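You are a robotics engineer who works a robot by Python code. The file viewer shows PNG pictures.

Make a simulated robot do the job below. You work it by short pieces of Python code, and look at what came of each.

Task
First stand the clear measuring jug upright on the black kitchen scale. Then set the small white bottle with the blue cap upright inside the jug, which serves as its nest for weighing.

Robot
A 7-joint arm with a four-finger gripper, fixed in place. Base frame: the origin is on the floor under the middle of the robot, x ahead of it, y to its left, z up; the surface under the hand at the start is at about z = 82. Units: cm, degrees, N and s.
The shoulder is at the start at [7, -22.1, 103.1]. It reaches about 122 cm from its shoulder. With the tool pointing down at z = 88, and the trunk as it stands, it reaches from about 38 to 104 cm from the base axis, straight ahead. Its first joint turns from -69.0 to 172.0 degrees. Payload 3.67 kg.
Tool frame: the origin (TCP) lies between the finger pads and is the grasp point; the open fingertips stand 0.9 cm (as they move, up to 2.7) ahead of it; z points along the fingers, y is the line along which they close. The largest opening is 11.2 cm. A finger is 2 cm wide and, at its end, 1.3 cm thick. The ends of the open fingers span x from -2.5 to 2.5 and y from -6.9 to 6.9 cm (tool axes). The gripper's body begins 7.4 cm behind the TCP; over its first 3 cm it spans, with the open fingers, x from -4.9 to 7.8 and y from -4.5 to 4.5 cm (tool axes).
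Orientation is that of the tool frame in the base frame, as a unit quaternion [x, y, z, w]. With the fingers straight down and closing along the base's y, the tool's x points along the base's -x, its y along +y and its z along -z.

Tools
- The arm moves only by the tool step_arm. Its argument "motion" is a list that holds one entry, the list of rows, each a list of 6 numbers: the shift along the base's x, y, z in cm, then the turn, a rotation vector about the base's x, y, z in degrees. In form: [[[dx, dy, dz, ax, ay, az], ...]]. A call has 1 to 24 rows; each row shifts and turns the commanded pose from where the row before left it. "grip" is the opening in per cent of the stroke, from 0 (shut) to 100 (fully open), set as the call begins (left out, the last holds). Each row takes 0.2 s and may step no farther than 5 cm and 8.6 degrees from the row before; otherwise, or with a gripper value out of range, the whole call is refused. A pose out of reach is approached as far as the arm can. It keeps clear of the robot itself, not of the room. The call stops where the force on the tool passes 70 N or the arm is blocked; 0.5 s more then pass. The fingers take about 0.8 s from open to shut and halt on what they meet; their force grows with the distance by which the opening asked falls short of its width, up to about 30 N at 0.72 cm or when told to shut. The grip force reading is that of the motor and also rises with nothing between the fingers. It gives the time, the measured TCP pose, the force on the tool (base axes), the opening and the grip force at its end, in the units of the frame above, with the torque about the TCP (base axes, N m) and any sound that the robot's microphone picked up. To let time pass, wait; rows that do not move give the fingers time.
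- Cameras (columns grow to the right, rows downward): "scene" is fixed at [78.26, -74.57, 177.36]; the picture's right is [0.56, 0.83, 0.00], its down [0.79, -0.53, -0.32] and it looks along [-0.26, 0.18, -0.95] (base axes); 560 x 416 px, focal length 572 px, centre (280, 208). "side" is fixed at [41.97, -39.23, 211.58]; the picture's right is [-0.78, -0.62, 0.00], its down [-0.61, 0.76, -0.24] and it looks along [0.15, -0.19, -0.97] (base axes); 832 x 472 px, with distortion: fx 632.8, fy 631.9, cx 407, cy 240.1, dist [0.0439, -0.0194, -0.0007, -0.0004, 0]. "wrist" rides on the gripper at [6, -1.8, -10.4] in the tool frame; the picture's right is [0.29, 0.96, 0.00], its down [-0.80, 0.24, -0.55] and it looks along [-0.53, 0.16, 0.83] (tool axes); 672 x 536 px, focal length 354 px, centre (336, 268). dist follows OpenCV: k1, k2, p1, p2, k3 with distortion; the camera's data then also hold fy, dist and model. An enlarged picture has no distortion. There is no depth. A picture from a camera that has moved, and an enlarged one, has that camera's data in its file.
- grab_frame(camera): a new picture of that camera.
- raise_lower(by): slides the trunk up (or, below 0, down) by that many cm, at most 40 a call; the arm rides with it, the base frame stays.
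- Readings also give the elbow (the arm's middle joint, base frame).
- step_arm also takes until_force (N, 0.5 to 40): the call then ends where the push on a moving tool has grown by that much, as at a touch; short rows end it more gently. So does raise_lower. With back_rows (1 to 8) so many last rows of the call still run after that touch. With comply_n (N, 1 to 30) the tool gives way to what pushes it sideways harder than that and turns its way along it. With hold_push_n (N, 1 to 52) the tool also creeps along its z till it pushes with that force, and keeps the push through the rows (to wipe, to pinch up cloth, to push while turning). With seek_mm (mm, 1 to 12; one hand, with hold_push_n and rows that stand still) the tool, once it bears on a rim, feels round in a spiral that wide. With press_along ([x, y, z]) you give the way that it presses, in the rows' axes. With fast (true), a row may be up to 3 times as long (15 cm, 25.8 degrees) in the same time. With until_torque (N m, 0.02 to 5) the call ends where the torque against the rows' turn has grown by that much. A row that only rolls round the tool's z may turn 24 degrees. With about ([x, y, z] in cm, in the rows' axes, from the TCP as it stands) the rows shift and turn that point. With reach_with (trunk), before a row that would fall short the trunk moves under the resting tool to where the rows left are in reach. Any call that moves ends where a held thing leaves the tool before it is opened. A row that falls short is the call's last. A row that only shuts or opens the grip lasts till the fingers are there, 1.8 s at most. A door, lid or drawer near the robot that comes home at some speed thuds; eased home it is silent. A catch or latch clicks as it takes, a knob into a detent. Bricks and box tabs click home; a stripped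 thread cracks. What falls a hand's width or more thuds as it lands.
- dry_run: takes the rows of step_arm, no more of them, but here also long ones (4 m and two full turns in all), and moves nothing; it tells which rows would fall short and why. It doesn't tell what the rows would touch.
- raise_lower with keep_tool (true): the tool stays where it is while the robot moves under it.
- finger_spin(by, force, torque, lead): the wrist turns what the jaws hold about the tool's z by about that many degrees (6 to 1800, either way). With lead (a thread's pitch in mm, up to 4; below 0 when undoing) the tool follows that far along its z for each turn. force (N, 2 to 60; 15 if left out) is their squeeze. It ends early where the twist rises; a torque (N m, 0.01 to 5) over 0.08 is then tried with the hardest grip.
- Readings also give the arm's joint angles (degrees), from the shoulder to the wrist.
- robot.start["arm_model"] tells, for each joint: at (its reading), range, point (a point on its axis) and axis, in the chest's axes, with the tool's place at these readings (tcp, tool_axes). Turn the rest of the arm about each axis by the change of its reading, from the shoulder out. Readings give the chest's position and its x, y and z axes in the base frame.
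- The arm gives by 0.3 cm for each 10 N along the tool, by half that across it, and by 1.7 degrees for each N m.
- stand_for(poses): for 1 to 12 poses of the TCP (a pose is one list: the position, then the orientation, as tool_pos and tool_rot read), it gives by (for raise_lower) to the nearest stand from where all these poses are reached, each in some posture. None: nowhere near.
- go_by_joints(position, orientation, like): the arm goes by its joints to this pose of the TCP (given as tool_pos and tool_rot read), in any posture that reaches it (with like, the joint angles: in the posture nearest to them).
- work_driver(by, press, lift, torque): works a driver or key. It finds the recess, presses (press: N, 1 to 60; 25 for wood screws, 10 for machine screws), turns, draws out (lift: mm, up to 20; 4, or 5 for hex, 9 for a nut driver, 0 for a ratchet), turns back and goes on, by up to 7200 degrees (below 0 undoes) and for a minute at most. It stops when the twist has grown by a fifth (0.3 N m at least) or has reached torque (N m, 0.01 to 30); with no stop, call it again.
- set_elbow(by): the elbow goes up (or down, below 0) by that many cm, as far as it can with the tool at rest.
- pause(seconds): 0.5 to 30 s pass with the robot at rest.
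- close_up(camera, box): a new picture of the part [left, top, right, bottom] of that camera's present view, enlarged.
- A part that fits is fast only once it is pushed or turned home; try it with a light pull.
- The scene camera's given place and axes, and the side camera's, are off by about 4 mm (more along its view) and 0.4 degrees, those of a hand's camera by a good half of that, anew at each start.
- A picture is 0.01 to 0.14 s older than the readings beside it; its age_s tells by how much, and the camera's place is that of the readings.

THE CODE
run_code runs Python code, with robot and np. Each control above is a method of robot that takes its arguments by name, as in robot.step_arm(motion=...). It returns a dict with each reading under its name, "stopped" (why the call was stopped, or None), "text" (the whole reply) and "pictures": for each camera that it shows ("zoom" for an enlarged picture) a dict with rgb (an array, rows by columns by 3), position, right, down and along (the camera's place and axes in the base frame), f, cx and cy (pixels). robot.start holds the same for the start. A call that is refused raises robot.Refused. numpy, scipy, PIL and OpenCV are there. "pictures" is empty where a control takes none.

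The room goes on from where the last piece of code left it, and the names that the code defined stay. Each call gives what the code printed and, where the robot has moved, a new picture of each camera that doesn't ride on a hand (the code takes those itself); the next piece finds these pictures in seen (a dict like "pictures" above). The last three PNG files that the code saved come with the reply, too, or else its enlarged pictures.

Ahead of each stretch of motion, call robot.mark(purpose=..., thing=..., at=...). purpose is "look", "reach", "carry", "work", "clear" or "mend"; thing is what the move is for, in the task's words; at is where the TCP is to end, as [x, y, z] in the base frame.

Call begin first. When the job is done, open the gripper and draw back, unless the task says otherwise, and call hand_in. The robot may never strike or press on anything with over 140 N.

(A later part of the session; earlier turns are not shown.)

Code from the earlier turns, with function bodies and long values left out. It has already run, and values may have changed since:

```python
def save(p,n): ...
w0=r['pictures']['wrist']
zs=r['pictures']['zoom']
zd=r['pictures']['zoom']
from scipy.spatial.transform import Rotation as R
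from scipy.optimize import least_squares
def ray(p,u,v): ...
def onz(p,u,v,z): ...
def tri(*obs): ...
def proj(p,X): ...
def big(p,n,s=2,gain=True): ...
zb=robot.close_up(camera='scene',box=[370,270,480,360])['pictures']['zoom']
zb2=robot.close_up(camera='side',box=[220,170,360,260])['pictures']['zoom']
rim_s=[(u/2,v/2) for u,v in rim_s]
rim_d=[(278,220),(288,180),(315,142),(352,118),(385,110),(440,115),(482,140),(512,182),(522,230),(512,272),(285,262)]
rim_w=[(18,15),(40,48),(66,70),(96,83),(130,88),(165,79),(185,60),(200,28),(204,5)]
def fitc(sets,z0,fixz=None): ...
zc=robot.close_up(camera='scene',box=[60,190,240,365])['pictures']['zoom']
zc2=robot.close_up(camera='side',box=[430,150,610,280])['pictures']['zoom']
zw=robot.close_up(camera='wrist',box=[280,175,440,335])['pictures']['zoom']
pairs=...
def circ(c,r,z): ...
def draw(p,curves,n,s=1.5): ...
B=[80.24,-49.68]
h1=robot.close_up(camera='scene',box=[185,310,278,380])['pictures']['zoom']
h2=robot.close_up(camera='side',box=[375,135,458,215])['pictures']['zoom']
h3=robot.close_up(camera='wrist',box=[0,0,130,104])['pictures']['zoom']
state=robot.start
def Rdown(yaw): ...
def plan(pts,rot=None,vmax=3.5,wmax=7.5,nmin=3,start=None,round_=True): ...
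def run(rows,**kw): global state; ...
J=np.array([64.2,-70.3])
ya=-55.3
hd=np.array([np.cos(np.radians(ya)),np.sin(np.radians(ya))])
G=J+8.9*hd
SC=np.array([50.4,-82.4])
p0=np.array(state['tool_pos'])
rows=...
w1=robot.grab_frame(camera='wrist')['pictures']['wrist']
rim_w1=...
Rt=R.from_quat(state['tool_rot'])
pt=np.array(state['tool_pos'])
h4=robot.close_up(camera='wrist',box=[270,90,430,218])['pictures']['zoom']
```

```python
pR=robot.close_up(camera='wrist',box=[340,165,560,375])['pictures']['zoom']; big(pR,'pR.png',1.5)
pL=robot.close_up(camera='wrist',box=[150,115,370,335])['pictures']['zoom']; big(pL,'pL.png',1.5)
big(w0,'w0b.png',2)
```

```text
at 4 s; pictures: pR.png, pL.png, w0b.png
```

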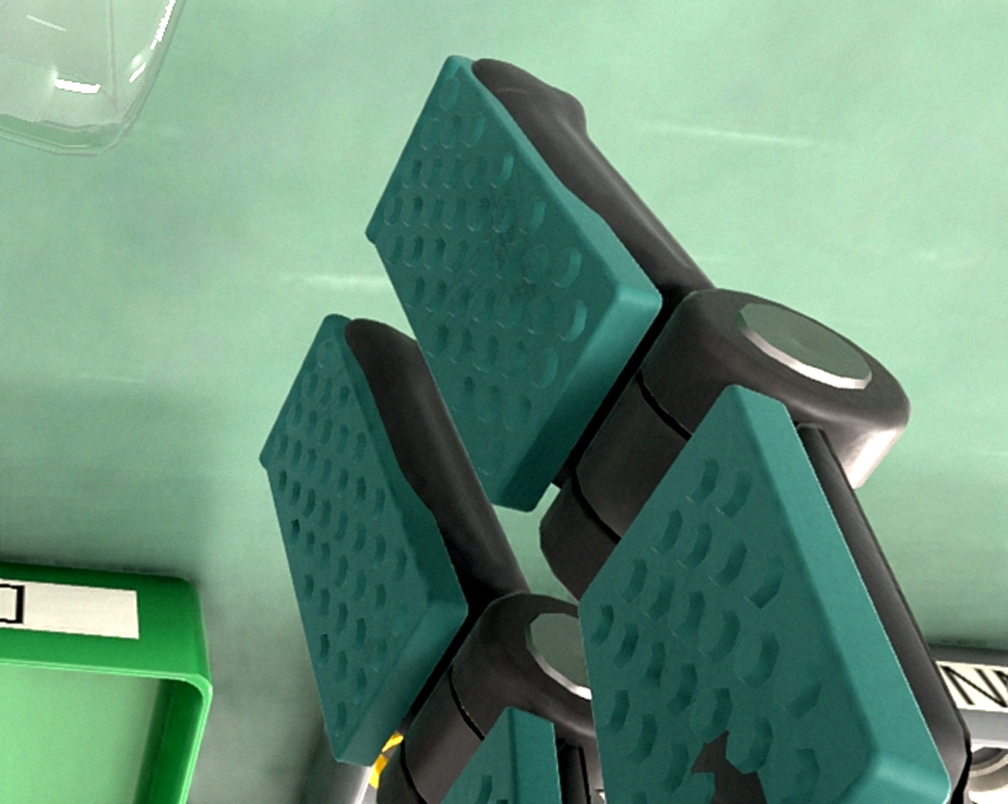

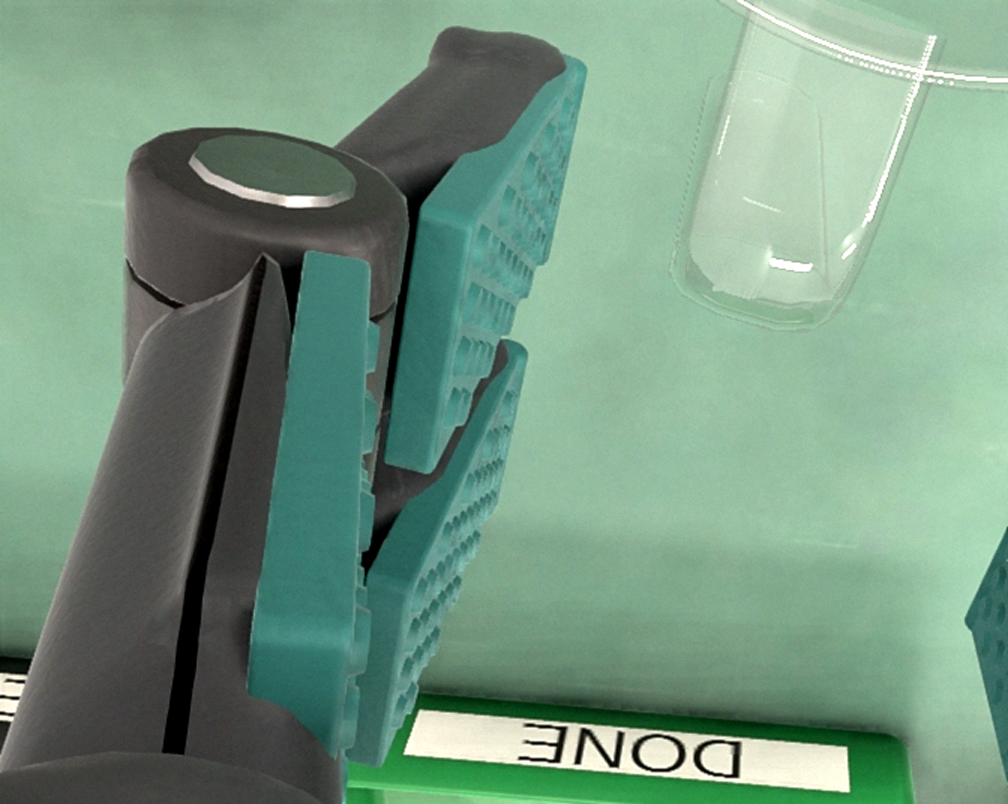

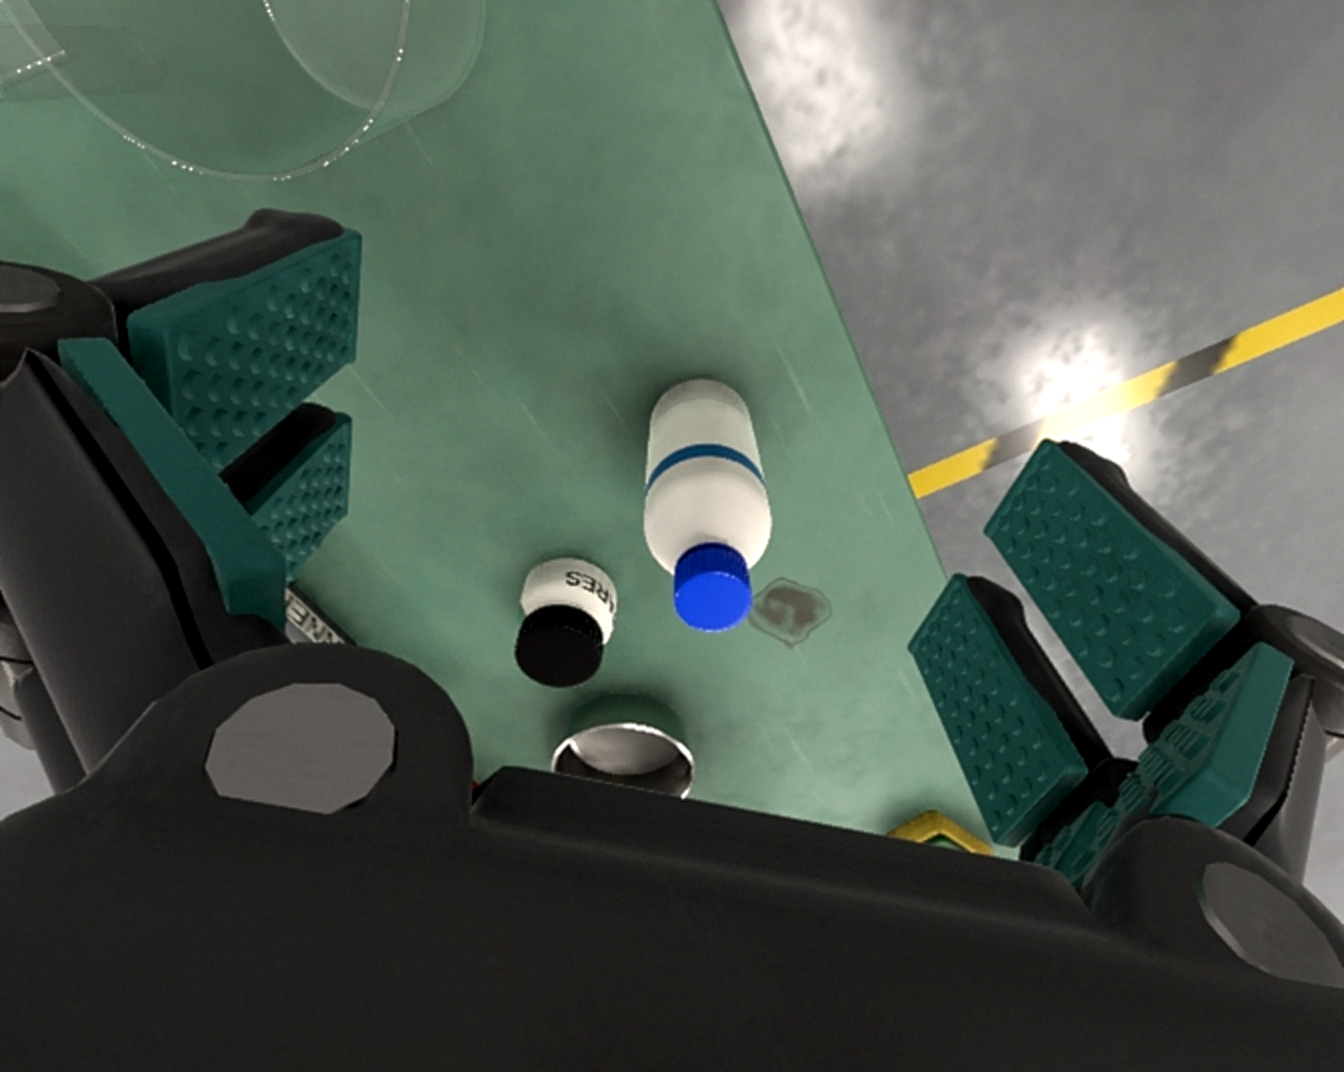

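```python
T0=(np.array(robot.start['tool_pos']),R.from_quat(robot.start['tool_rot']));T1=(pt,Rt)
for p in (w0,zw,h3): p['cam']=0;p['T']=T0
for p in (w1,h4,pR,pL): p['cam']=0;p['T']=T1
for p in (zs,zb,zc,h1): p['cam']=1
for p in (zd,zb2,zc2,h2): p['cam']=2
def cor(p,x):
    k=p['cam'];d=x[6*k:6*k+3];w=x[6*k+3:6*k+6]
    if k==0: d=p['T'][1].apply(d);w=p['T'][1].apply(w)
    r=R.from_rotvec(w,degrees=True);q=dict(p);q['position']=p['position']+d
    for a in ('right','down','along'): q[a]=r.apply(p[a])
    return q
pads0=[((361,231),2.5,-1),((356,362),.5,-1),((351,415),-.5,-1),((347,517),-2.5,-1),((1045,437),2.5,1),((984,531),.5,1),((954,573),-.5,1),((907,648),-2.5,1)]
pads1=[(pL,(588,60),2.5,-1),(pL,(546,264),.5,-1),(pL,(527,344),-.5,-1),(pR,(450,54),2.5,1),(pR,(365,236),.5,1),(pR,(328,314),-.5,1),(pR,(259,460),-2.5,1)]
lm={'cap':[(zb,508/1.5,242/1.5),(zb2,365,255),(zw,324,421)],
'H':[(w1,230/2,137/2),(zc,533/2,662/2),(zc2,452/1.5,128/1.5)],
'r':[(w1,102/2,122/2),(zc,417/2,640/2),(zc2,553/1.5,117/1.5)],
'root':[(h4,676/1.5,218/1.5),(h3,252/1.5,200/1.5),(h1,659/2,311/2),(h2,596/1.5,269/1.5)]}
for k,(a,b) in pairs.items():
    if k not in lm: lm[k]=[(zc,a[0]/2,a[1]/2),(zc2,b[0]/1.5,b[1]/1.5)]
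keys=list(lm);X0=np.concatenate([tri(*lm[k])[0] for k in keys])
def perp(p,u,v,X):
    o,d=ray(p,u,v);e=X-o;return e-d*(e@d)
rim_w=[(18,15),(40,48),(66,70),(96,84),(135,89),(165,81),(185,61),(200,28),(204,5)]
def res(x):
    r=list(x[:18]/np.r_[[.25]*6,[.4]*12])
    for (u,v),px,s in pads0: r+=list(perp(cor(w0,x),u/2,v/2,T0[0]+T0[1].apply([px,s*5.65,.9]))/.06)
    for p,(u,v),px,s in pads1: r+=list(perp(cor(p,x),u/1.5,v/1.5,T1[0]+T1[1].apply([px,s*2.86,x[18]]))/.06)
    for p,pts in [(zs,rim_s),(zd,rim_d),(w0,rim_w[:-2]),(w1,rim_w1)]:
        q=cor(p,x)
        r+=[(np.linalg.norm(onz(q,u,v,x[22])[:2]-x[19:21])-x[21])/.08 for u,v in pts]
    for i,k in enumerate(keys):
        for p,u,v in lm[k]: r+=list(perp(cor(p,x),u,v,x[23+3*i:26+3*i])/.07)
    return r
sol=least_squares(res,np.r_[np.zeros(18),2.3,64.2,-70.3,5.9,96,X0]);cx=sol.x
print(cx[:18].reshape(3,6).round(2),cx[18:23].round(2),np.std(sol.fun))
for i,k in enumerate(keys): print(k,cx[23+3*i:26+3*i].round(2))
q=cor(h4,cx)
for n,(u,v,z) in {'rootL':(377,105,95.3),'rootR':(700,222,95.3),'endL':(225,620,94),'endR':(530,660,94),'end':(400,718,93.5),'rimout':(520,258,cx[22]),'botL':(292,290,86),'botR':(480,345,86)}.items():
    X=onz(q,u/1.5,v/1.5,z);print(n,X.round(2),Rt.inv().apply(X-pt).round(2))
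print('hb',tri((q,390/1.5,287/1.5),(cor(h3,cx),600/1.5,205/1.5)))
```

```text
[[-0.32  0.    0.37  0.28 -0.18 -0.03]
 [-0.12 -0.07 -0.44 -0.04  0.08 -0.11]
 [-0.05  0.08  0.21 -0.24  0.12 -0.02]] [  2.73  64.08 -70.5    5.93  96.18] 0.5203454930864726
cap [ 79.97 -50.06  98.79]
H [ 56.96 -86.79  83.72]
r [ 54.13 -89.65  83.77]
root [ 67.96 -74.66  95.53]
T [ 39.16 -79.69  83.8 ]
d1 [ 40.04 -77.08  83.62]
d2 [ 44.27 -72.79  83.64]
d3 [ 46.02 -74.49  83.57]
d4 [ 41.72 -78.79  83.57]
tablecorner [ 29.72 -86.35  81.63]
rootL [ 66.27 -75.77  95.3 ] [ 3.42 -1.55  5.12]
rootR [ 68.11 -74.57  95.3 ] [3.35 0.65 5.13]
endL [ 68.55 -79.16  94.  ] [-0.67 -1.62  6.42]
endR [ 70.28 -77.5   94.  ] [-0.3   0.75  6.43]
end [ 70.2  -78.74  93.5 ] [-1.27 -0.03  6.93]
rimout [ 67.39 -75.52  96.18] [ 2.98 -0.48  4.25]
botL [ 68.19 -78.69  86.  ] [-0.08 -1.68 14.42]
botR [ 69.88 -77.47  86.  ] [-0.05  0.4  14.43]
hb (array([ 68.9 , -77.94,  85.49]), [0.0, 0.0])
at 4 s; pictures: none, as the robot has not moved
```

```python
J=cx[19:21].copy();B=cx[23:25].copy()
g=pt+Rt.apply([0.2,-0.45,0]);g[2]=94.0;print(g)
robot.mark(purpose='reach',thing='clear measuring jug',at=g.round(2).tolist())
run(plan([g],Rdown(ya),vmax=2.2))
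def wpic(n=None,s=2):
    p=robot.grab_frame(camera='wrist')['pictures']['wrist'];p['cam']=0;p['T']=(np.array(state['tool_pos']),R.from_quat(state['tool_rot']))
    if n: big(p,n,s)
    return p
if state['stopped'] is None and np.linalg.norm(state['wrist_force'])<3 and np.linalg.norm(np.array(state['tool_pos'])-g)<0.35:
    run([[0]*6],grip=0)
w2=wpic('w2.png')
```

```text
[ 68.98637492 -77.79275123  94.        ]
time: 5.1
tool_pos: [68.75, -77.71, 94.0]
tool_rot: [0.467, 0.884, -0.003, 0.0]
wrist_force: [-0.6, 0.4, 0.9]
wrist_torque: [0.0, -0.02, 0.0]
gripper_width: 5.62
grip_force: 0.0
joint angles: [141.2, 26.1, -35.1, 74.4, 4.8, -60.1, 10.6]
elbow: [38.2, -47.0, 136.88]
joints allow a turn about the tool's z of: [190.0, -220.0]
trunk travel left (down, up): [-47.9, 36.1]
chest position: [0.05, -0.08, 103.13]
chest axes: [[1.0, 0.0, -0.0004], [0.0, 1.0, 0.0007], [0.0004, -0.0007, 1.0]]
time: 5.8
tool_pos: [68.8, -77.73, 94.03]
tool_rot: [0.467, 0.884, -0.002, -0.001]
wrist_force: [0.2, -0.5, 0.1]
mean force: [-0.09, -0.15, -0.05]
wrist_torque: [-0.02, 0.03, -0.02]
gripper_width: 2.19
grip_force: 29.9
joint angles: [141.1, 26.1, -35.1, 74.3, 4.8, -60.3, 10.6]
elbow: [38.27, -46.88, 136.89]
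joints allow a turn about the tool's z of: [190.0, -220.0]
trunk travel left (down, up): [-47.9, 36.1]
chest position: [0.05, -0.09, 103.13]
chest axes: [[1.0, 0.0, -0.0004], [0.0, 1.0, 0.0008], [0.0004, -0.0008, 1.0]]
at 6 s; pictures: scene, side, w2.png
```

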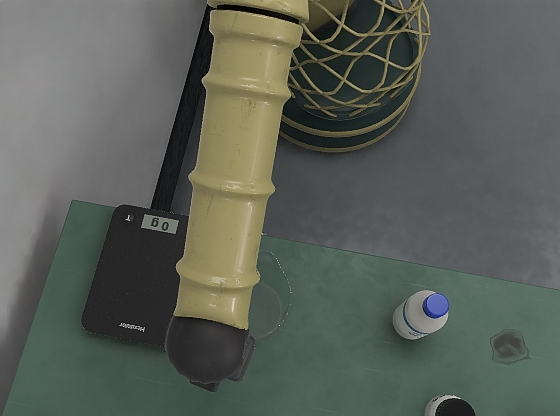

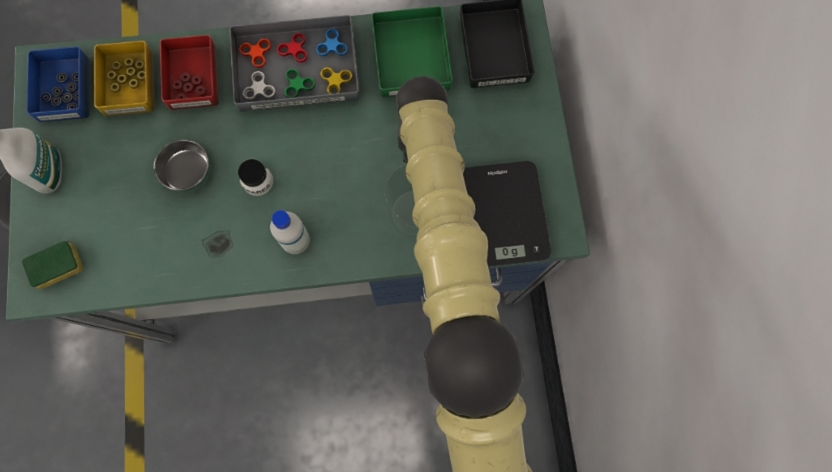

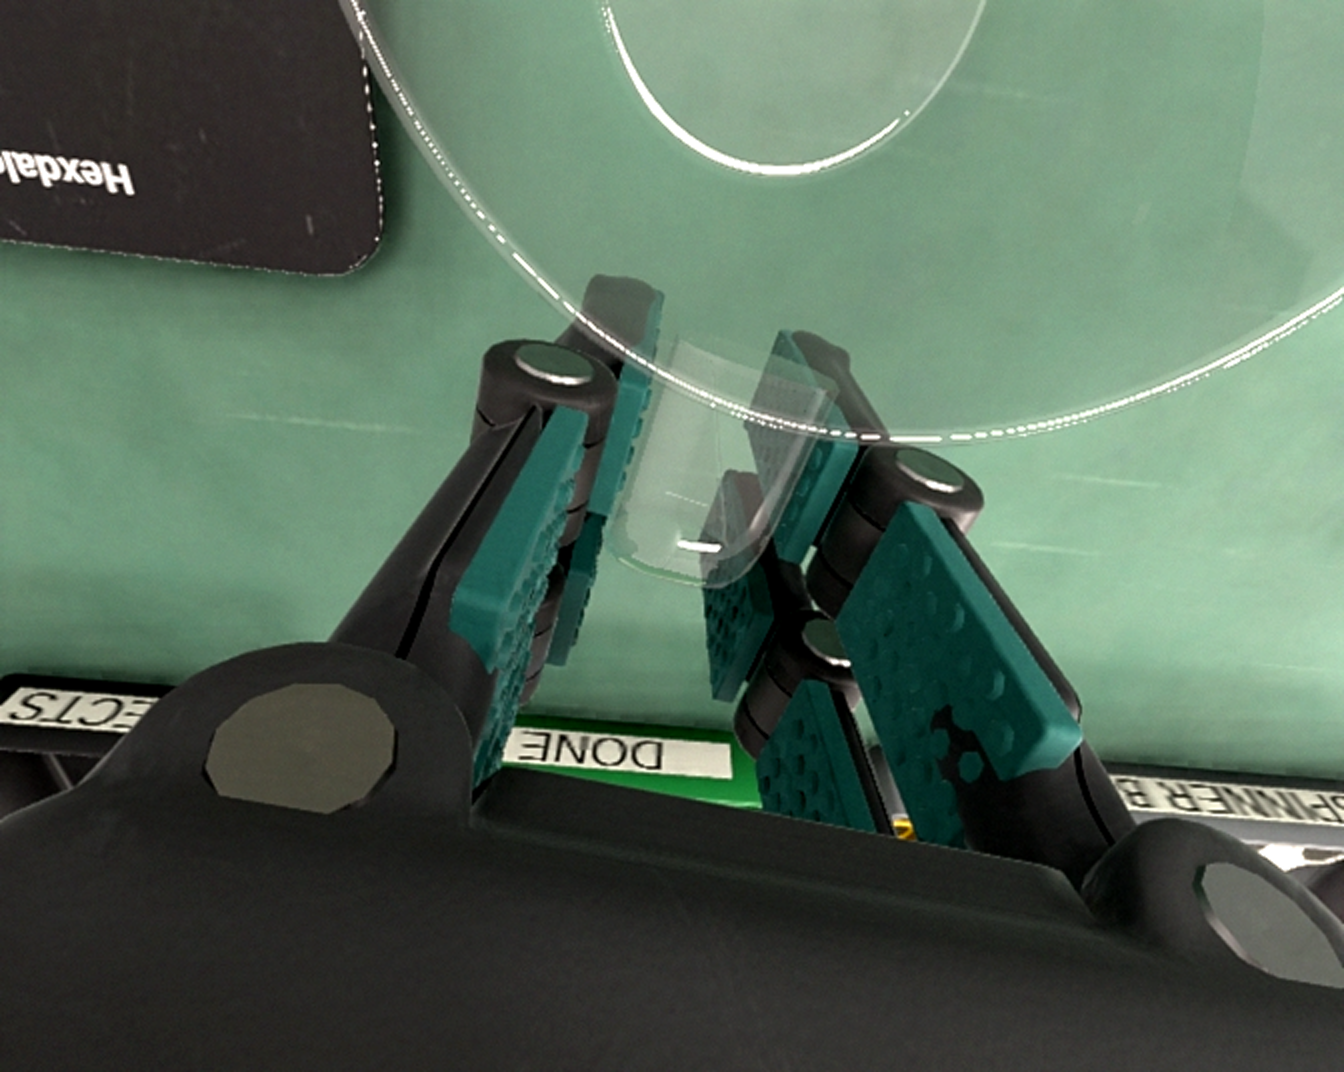

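```python
cs=np.array([onz(cor(zc,cx),u/2,v/2,83.7) for u,v in [(400,62),(850,142),(708,760),(222,664)]])
ax=(cs[2]+cs[3]-cs[0]-cs[1])[:2];ax/=np.linalg.norm(ax)
SC=cs.mean(0)[:2]+1.5*ax;print(SC)
pg=np.array(state['tool_pos']);tg=pg[:2]+SC-J
robot.mark(purpose='carry',thing='clear measuring jug',at=[float(tg[0]),float(tg[1]),96.0])
rows=plan([[*pg[:2],101],[*(pg[:2]+.5*(SC-J)),101],[*tg,101],[*tg,97.2]],vmax=3)
print(np.cumsum(rows,0)[:,:3].round(1))
run(rows)
w3=wpic('w3.png')
```

```text
[ 50.333797   -82.89319349]
[[  0.    0.    0.4]
 [  0.    0.    1.5]
 [ -0.   -0.    3.1]
 [ -0.3  -0.3   5.2]
 [ -1.8  -1.6   6.7]
 [ -3.8  -3.4   7. ]
 [ -5.9  -5.3   7. ]
 [ -8.   -7.2   7. ]
 [-10.   -9.    7. ]
 [-11.8 -10.7   6.8]
 [-13.3 -12.    6.2]
 [-13.7 -12.4   4.6]
 [-13.7 -12.4   3.6]
 [-13.7 -12.4   3.2]]
time: 8.9
tool_pos: [55.03, -90.1, 97.35]
tool_rot: [0.466, 0.885, -0.002, -0.003]
wrist_force: [0.1, -0.9, -0.4]
wrist_torque: [0.05, 0.0, 0.01]
gripper_width: 2.19
grip_force: 29.8
joint angles: [150.9, 34.5, -45.3, 72.9, -0.5, -63.4, 1.2]
elbow: [29.17, -53.71, 138.13]
joints allow a turn about the tool's z of: [200.0, -190.0]
trunk travel left (down, up): [-47.9, 36.1]
chest position: [0.02, -0.13, 103.12]
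chest axes: [[1.0, -0.0001, -0.0002], [0.0001, 1.0, 0.0015], [0.0002, -0.0015, 1.0]]
at 9 s; pictures: scene, side, w3.png
```

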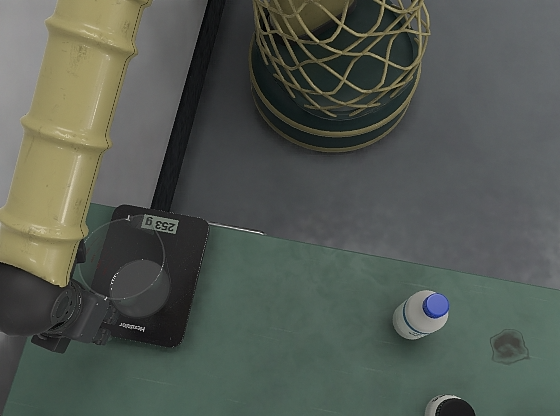

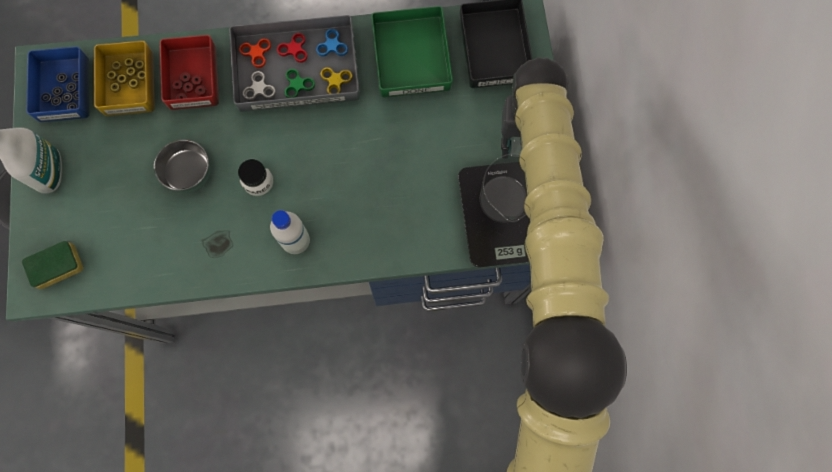

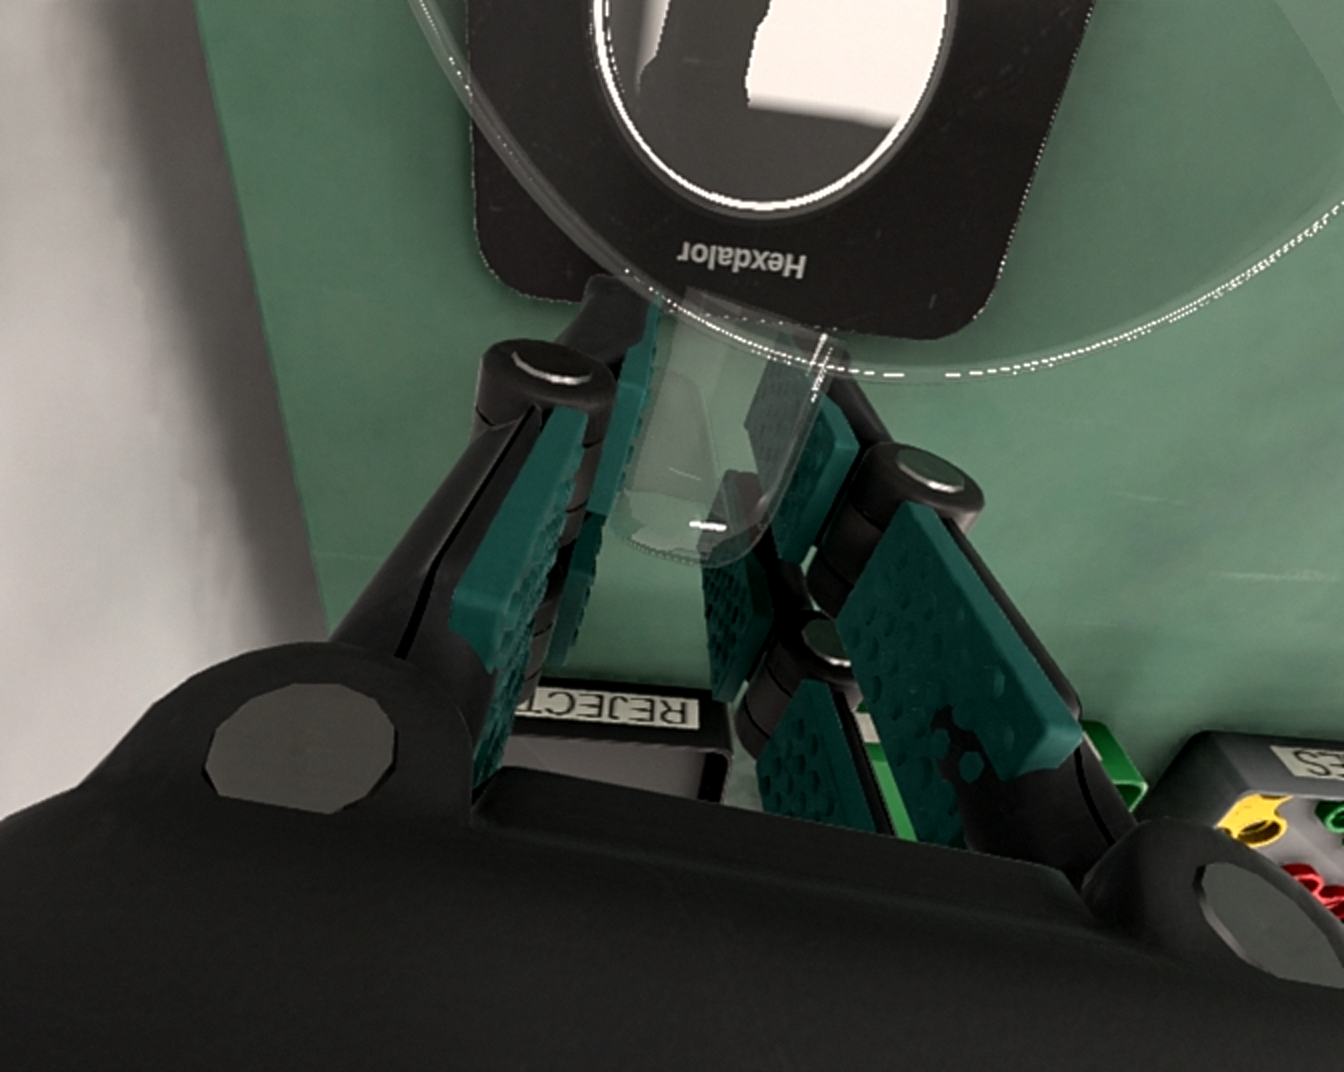

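```python
s3=robot.close_up(camera='scene',box=[50,195,220,350])['pictures']['zoom'];s3['cam']=1; big(s3,'s3.png',2)
d3=robot.close_up(camera='side',box=[440,140,590,275])['pictures']['zoom'];d3['cam']=2; big(d3,'d3.png',1.5)
rim2=[(u/2,v/2) for u,v in [(358,12),(400,100),(460,185),(520,260),(590,327),(680,385),(780,423),(920,439),(1050,424),(1200,375),(1330,300)]]
bot2=[(u/2,v/2) for u,v in [(610,15),(632,75),(680,135),(730,162),(780,171),(840,160),(895,125)]]
rim3=[(u/2,v/2) for u,v in [(452,62),(627,271),(700,322),(790,358),(890,375),(1000,371),(1120,342),(1230,290),(1335,210)]]
bot3=[(u/2,v/2) for u,v in [(600,20),(612,90),(650,155),(700,192),(760,206),(830,192),(890,150),(930,85),(945,15)]]
def fit3(p,rim,bot,x0,fixgeo=None):
    def f(x):
        n=R.from_rotvec([x[3],x[4],0],degrees=True).apply([0,0,1]);c=x[:3];r=[]
        H,rb=fixgeo if fixgeo else x[5:7]
        for pts,cc,rr in ((rim,c,5.93),(bot,c-H*n,rb)):
            for u,v in pts:
                o,d=ray(p,u,v);X=o+d*((cc-o)@n)/(d@n);r.append(np.linalg.norm(X-cc)-rr)
        if not fixgeo: r+=[x[3]*.1,x[4]*.1,(x[5]-13.9)*.5]
        return r
    s=least_squares(f,x0);return s.x.round(2),np.std(s.fun)
a=fit3(cor(w2,cx),rim2,bot2,[*J,96.2,0,0,14,4.7]);print(a)
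b=fit3(cor(w3,cx),rim3,bot3,[*SC,99,0,0],tuple(a[0][5:7]));print(b)
```

```text
(array([ 64.12, -70.42,  96.29,  -0.38,   0.4 ,  13.91,   4.61]), np.float64(0.019218825021495838))
(array([ 50.19, -82.42,  98.31,  -5.82,  -3.09]), np.float64(0.046705067748686095))
at 9 s; pictures: s3.png, d3.png
```

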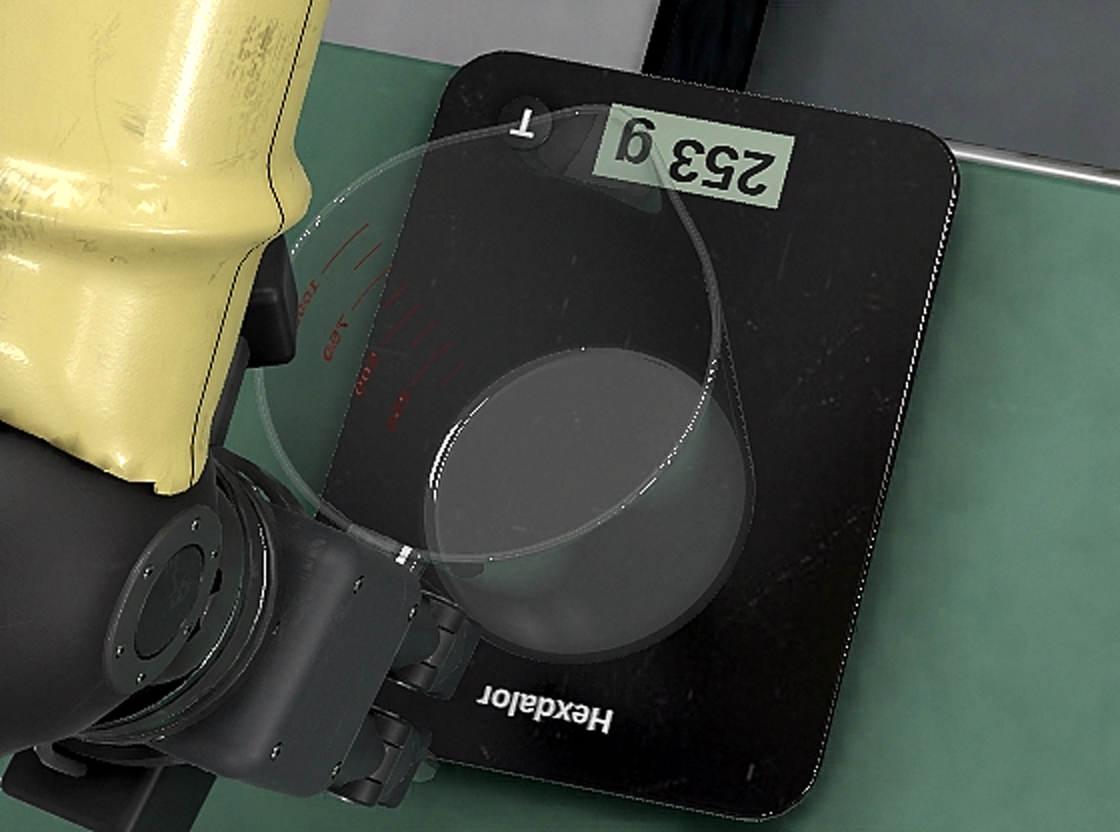

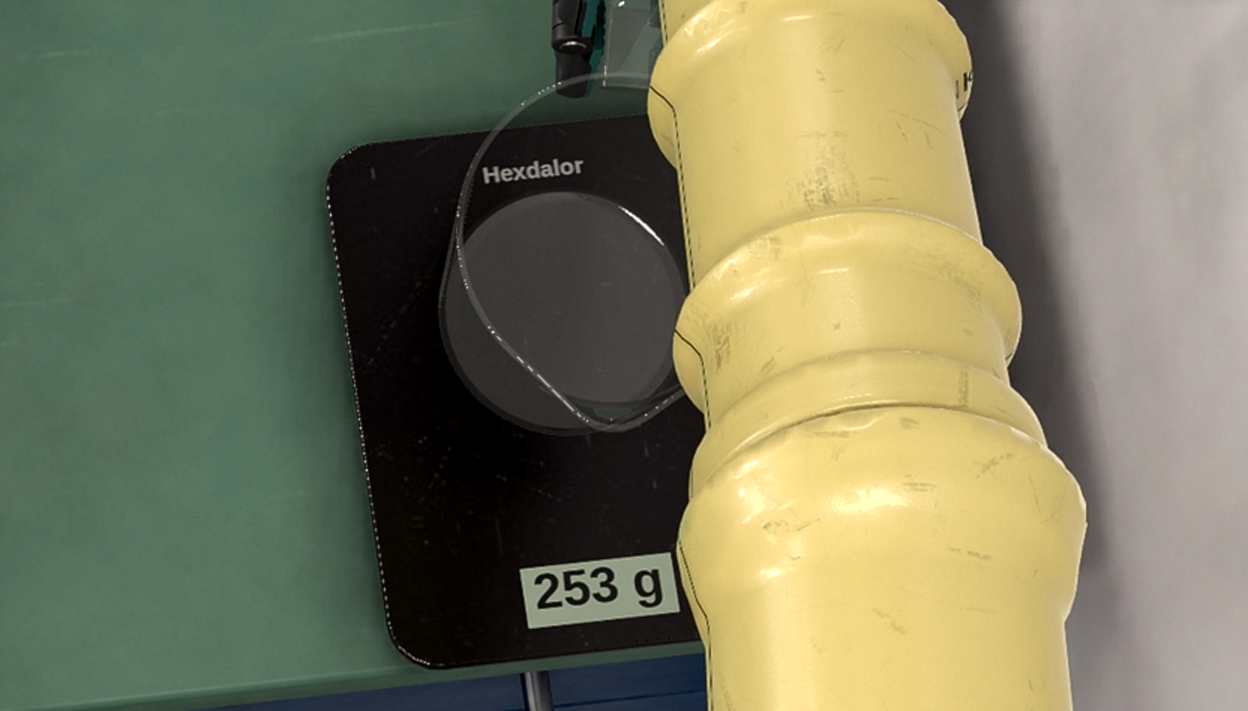

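```python
n=R.from_rotvec([*b[0][3:5],0],degrees=True).apply([0,0,1]);bc=b[0][:3]-14.3*n
piv=np.r_[bc[:2]-4.7*hd,83.7];p=np.array(state['tool_pos'])
rv=6.2*np.array([-hd[1],hd[0],0]);end=piv+R.from_rotvec(rv,degrees=True).apply(p-piv);print(bc,piv,rv,end)
robot.mark(purpose='carry',thing='clear measuring jug',at=end.round(2).tolist())
run([[0,0,0,*(rv*k)] for k in (.15,.25,.25,.2,.15)],about=(piv-p).tolist(),until_force=6)
w4=wpic('w4.png')
s4=robot.close_up(camera='scene',box=[50,195,220,350])['pictures']['zoom'];s4['cam']=1; big(s4,'s4.png',2)
```

```text
[ 50.95950968 -83.86936774  84.10446629] [ 48.28389592 -80.00529075  83.7       ] [5.09729305 3.52953305 0.        ] [ 55.82880479 -91.25362062  95.95907829]
time: 10.3
tool_pos: [56.07, -91.3, 95.92]
tool_rot: [0.464, 0.884, 0.023, -0.051]
wrist_force: [-0.1, 0.7, 1.5]
wrist_torque: [-0.01, 0.0, -0.02]
gripper_width: 2.19
grip_force: 29.6
joint angles: [146.4, 37.6, -42.9, 65.5, -0.1, -72.0, 1.1]
elbow: [31.24, -55.78, 134.17]
joints allow a turn about the tool's z of: [200.0, -200.0]
trunk travel left (down, up): [-47.9, 36.1]
chest position: [-0.01, -0.5, 103.32]
chest axes: [[1.0, 0.0, -0.0004], [0.0, 1.0, 0.0051], [0.0004, -0.0051, 1.0]]
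at 10 s; pictures: scene, side, w4.png, s4.png
```

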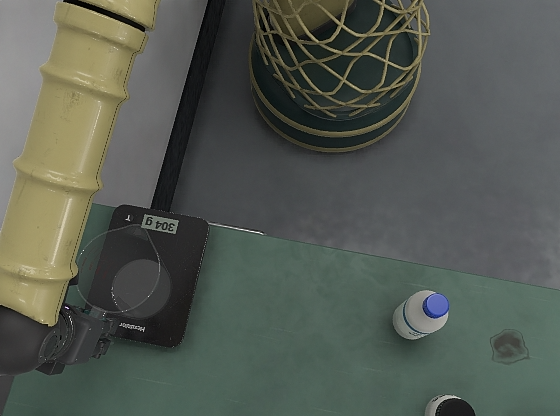

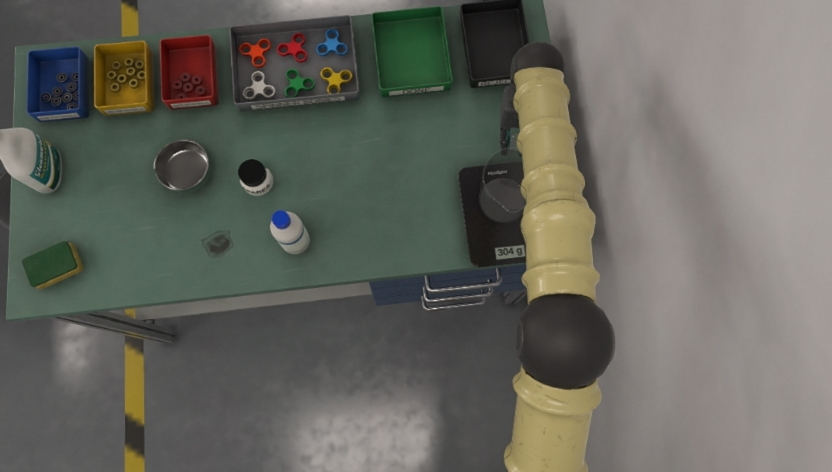

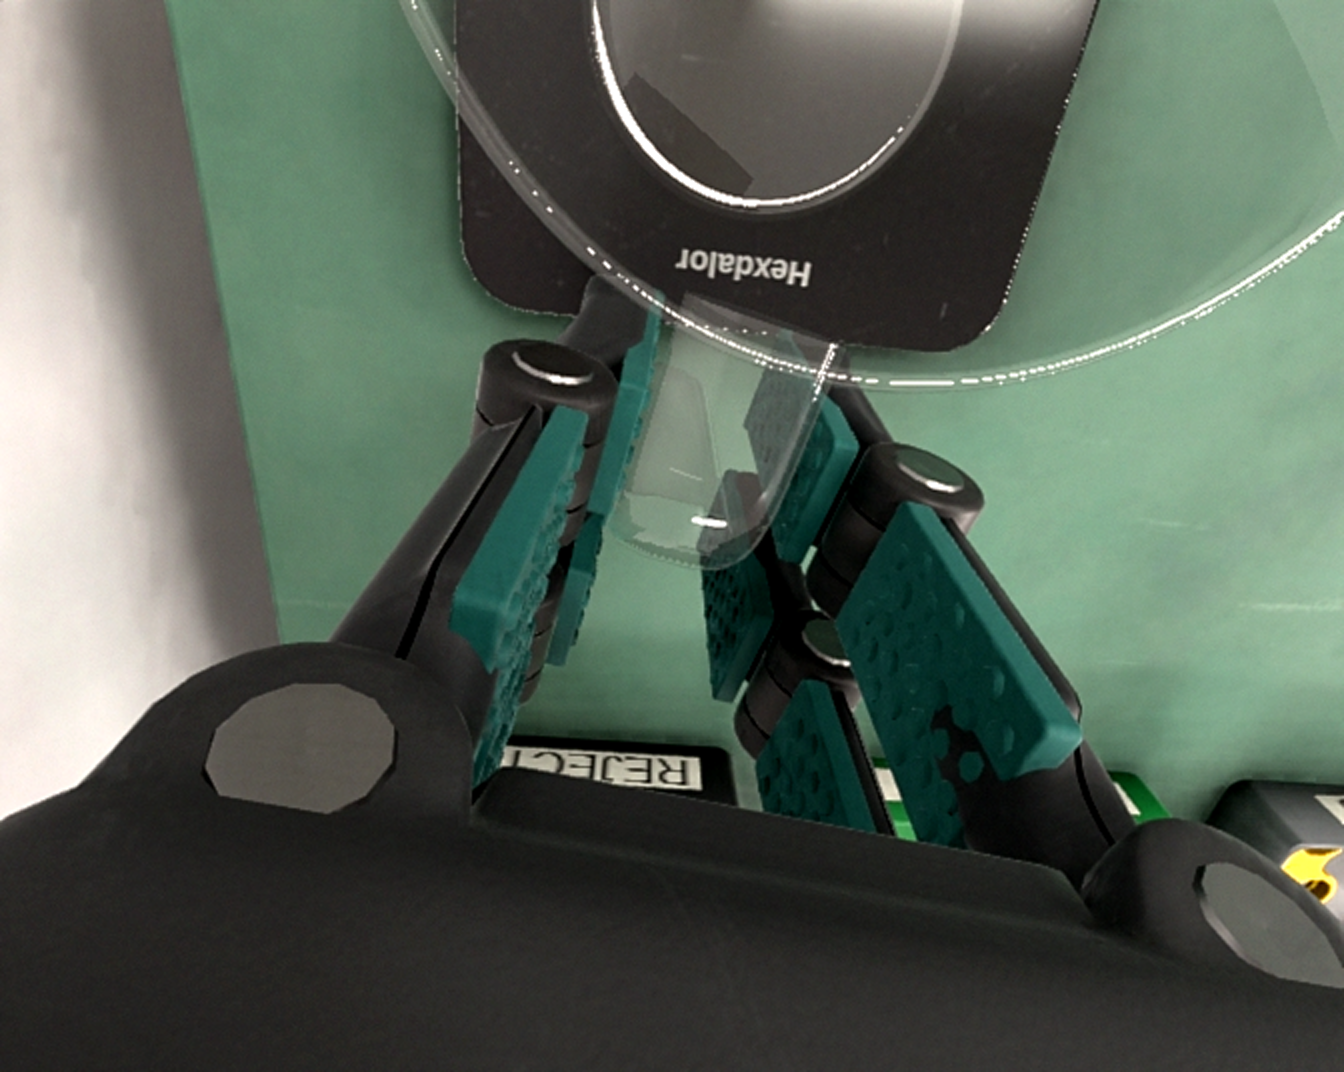

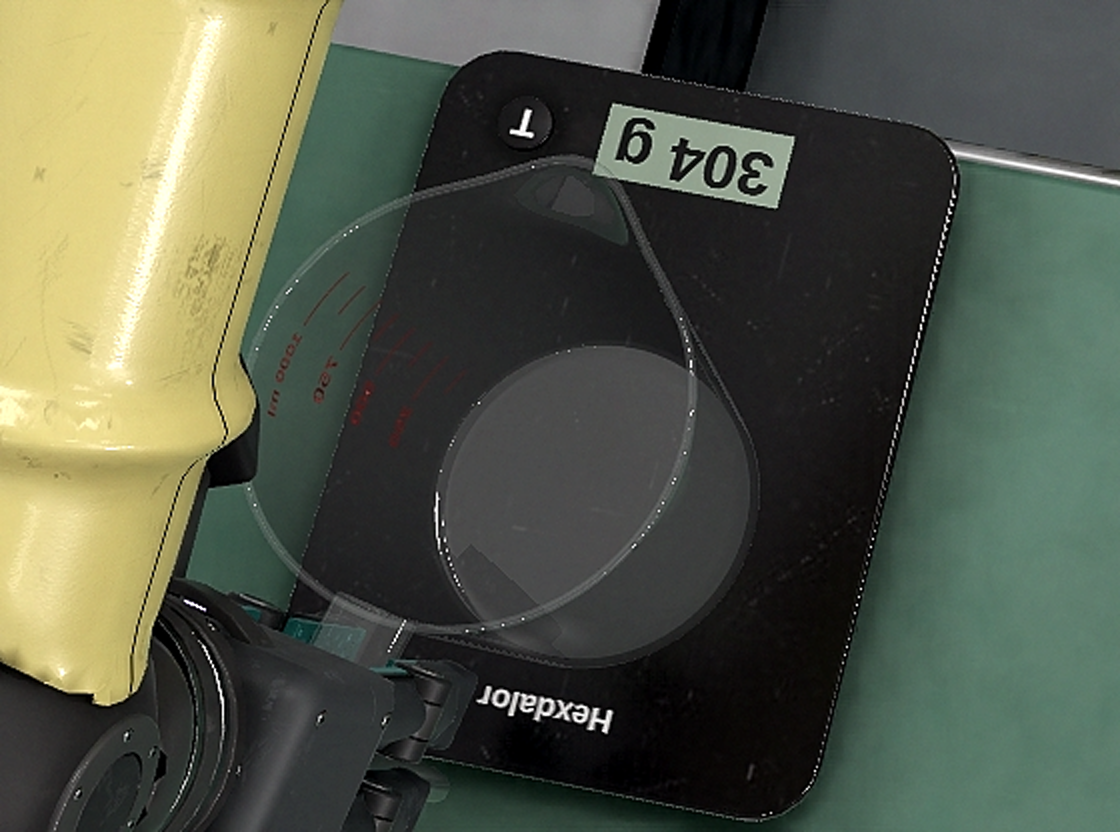

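```python
p=np.array(state['tool_pos']);up=-R.from_quat(state['tool_rot']).apply([0,0,1])
rows=plan([p+up*10,[*(p[:2]*.5+B*.5),107],[*B,107],[*B,103.5]],None,vmax=4.2)
rows=np.array(rows);n=len(rows)
rv=(Rdown(ya)*R.from_quat(state['tool_rot']).inv()).as_rotvec(degrees=True)
rows[5:15,3:]=rv/10
print((p+np.cumsum(rows,0)[:,:3]).round(1))
robot.mark(purpose='clear',thing='clear measuring jug',at=p.round(2).tolist())
run([[0]*6],grip=52)
robot.mark(purpose='reach',thing='small white bottle with the blue cap',at=[float(B[0]),float(B[1]),99.2])
run(rows.tolist())
w5=wpic('w5.png')
s5=robot.close_up(camera='scene',box=[50,205,220,360])['pictures']['zoom'];s5['cam']=1; big(s5,'s5.png',2)
d5=robot.close_up(camera='side',box=[440,120,590,275])['pictures']['zoom'];d5['cam']=2; big(d5,'d5.png',1.5)
```

```text
[[ 56.1 -91.3  96.3]
 [ 56.2 -91.4  97.4]
 [ 56.3 -91.6  99.1]
 [ 56.5 -91.6 101.3]
 [ 57.3 -90.7 103.7]
 [ 58.7 -88.3 105.3]
 [ 60.3 -85.3 106. ]
 [ 62.1 -82.  106.4]
 [ 63.9 -78.5 106.6]
 [ 65.8 -75.  106.7]
 [ 67.8 -71.4 106.8]
 [ 69.8 -67.8 106.9]
 [ 71.7 -64.4 107. ]
 [ 73.6 -61.1 107. ]
 [ 75.3 -58.1 107. ]
 [ 76.9 -55.4 106.9]
 [ 78.3 -53.  106.6]
 [ 79.4 -51.1 106.1]
 [ 79.9 -50.1 105. ]
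 [ 80.  -50.1 103.9]
 [ 80.  -50.1 103.5]]
time: 11.8
tool_pos: [56.06, -91.29, 95.83]
tool_rot: [0.464, 0.884, 0.023, -0.049]
wrist_force: [0.4, -0.3, -0.6]
mean force: [0.09, -0.01, 0.21]
wrist_torque: [-0.01, 0.02, 0.0]
gripper_width: 5.88
grip_force: 0.1
joint angles: [146.2, 37.9, -42.7, 65.2, -0.1, -71.9, 1.0]
elbow: [31.16, -55.9, 134.32]
joints allow a turn about the tool's z of: [200.0, -200.0]
trunk travel left (down, up): [-47.9, 36.1]
chest position: [-0.03, -0.15, 103.01]
chest axes: [[1.0, 0.0, -0.0004], [0.0, 1.0, 0.0024], [0.0004, -0.0024, 1.0]]
time: 16.4
tool_pos: [79.74, -49.92, 103.51]
tool_rot: [0.465, 0.885, -0.001, 0.002]
wrist_force: [-0.4, 0.5, 0.4]
wrist_torque: [-0.02, -0.02, 0.01]
gripper_width: 5.88
grip_force: 0.0
joint angles: [143.7, 5.0, -26.1, 80.7, 12.5, -64.6, 25.8]
elbow: [40.25, -28.2, 142.8]
joints allow a turn about the tool's z of: [170.0, -240.0]
trunk travel left (down, up): [-47.9, 36.1]
chest position: [-0.06, -0.07, 103.17]
chest axes: [[1.0, 0.0001, -0.0001], [-0.0001, 1.0, 0.0004], [0.0001, -0.0004, 1.0]]
at 16 s; pictures: scene, side, w5.png, s5.png, d5.png
```

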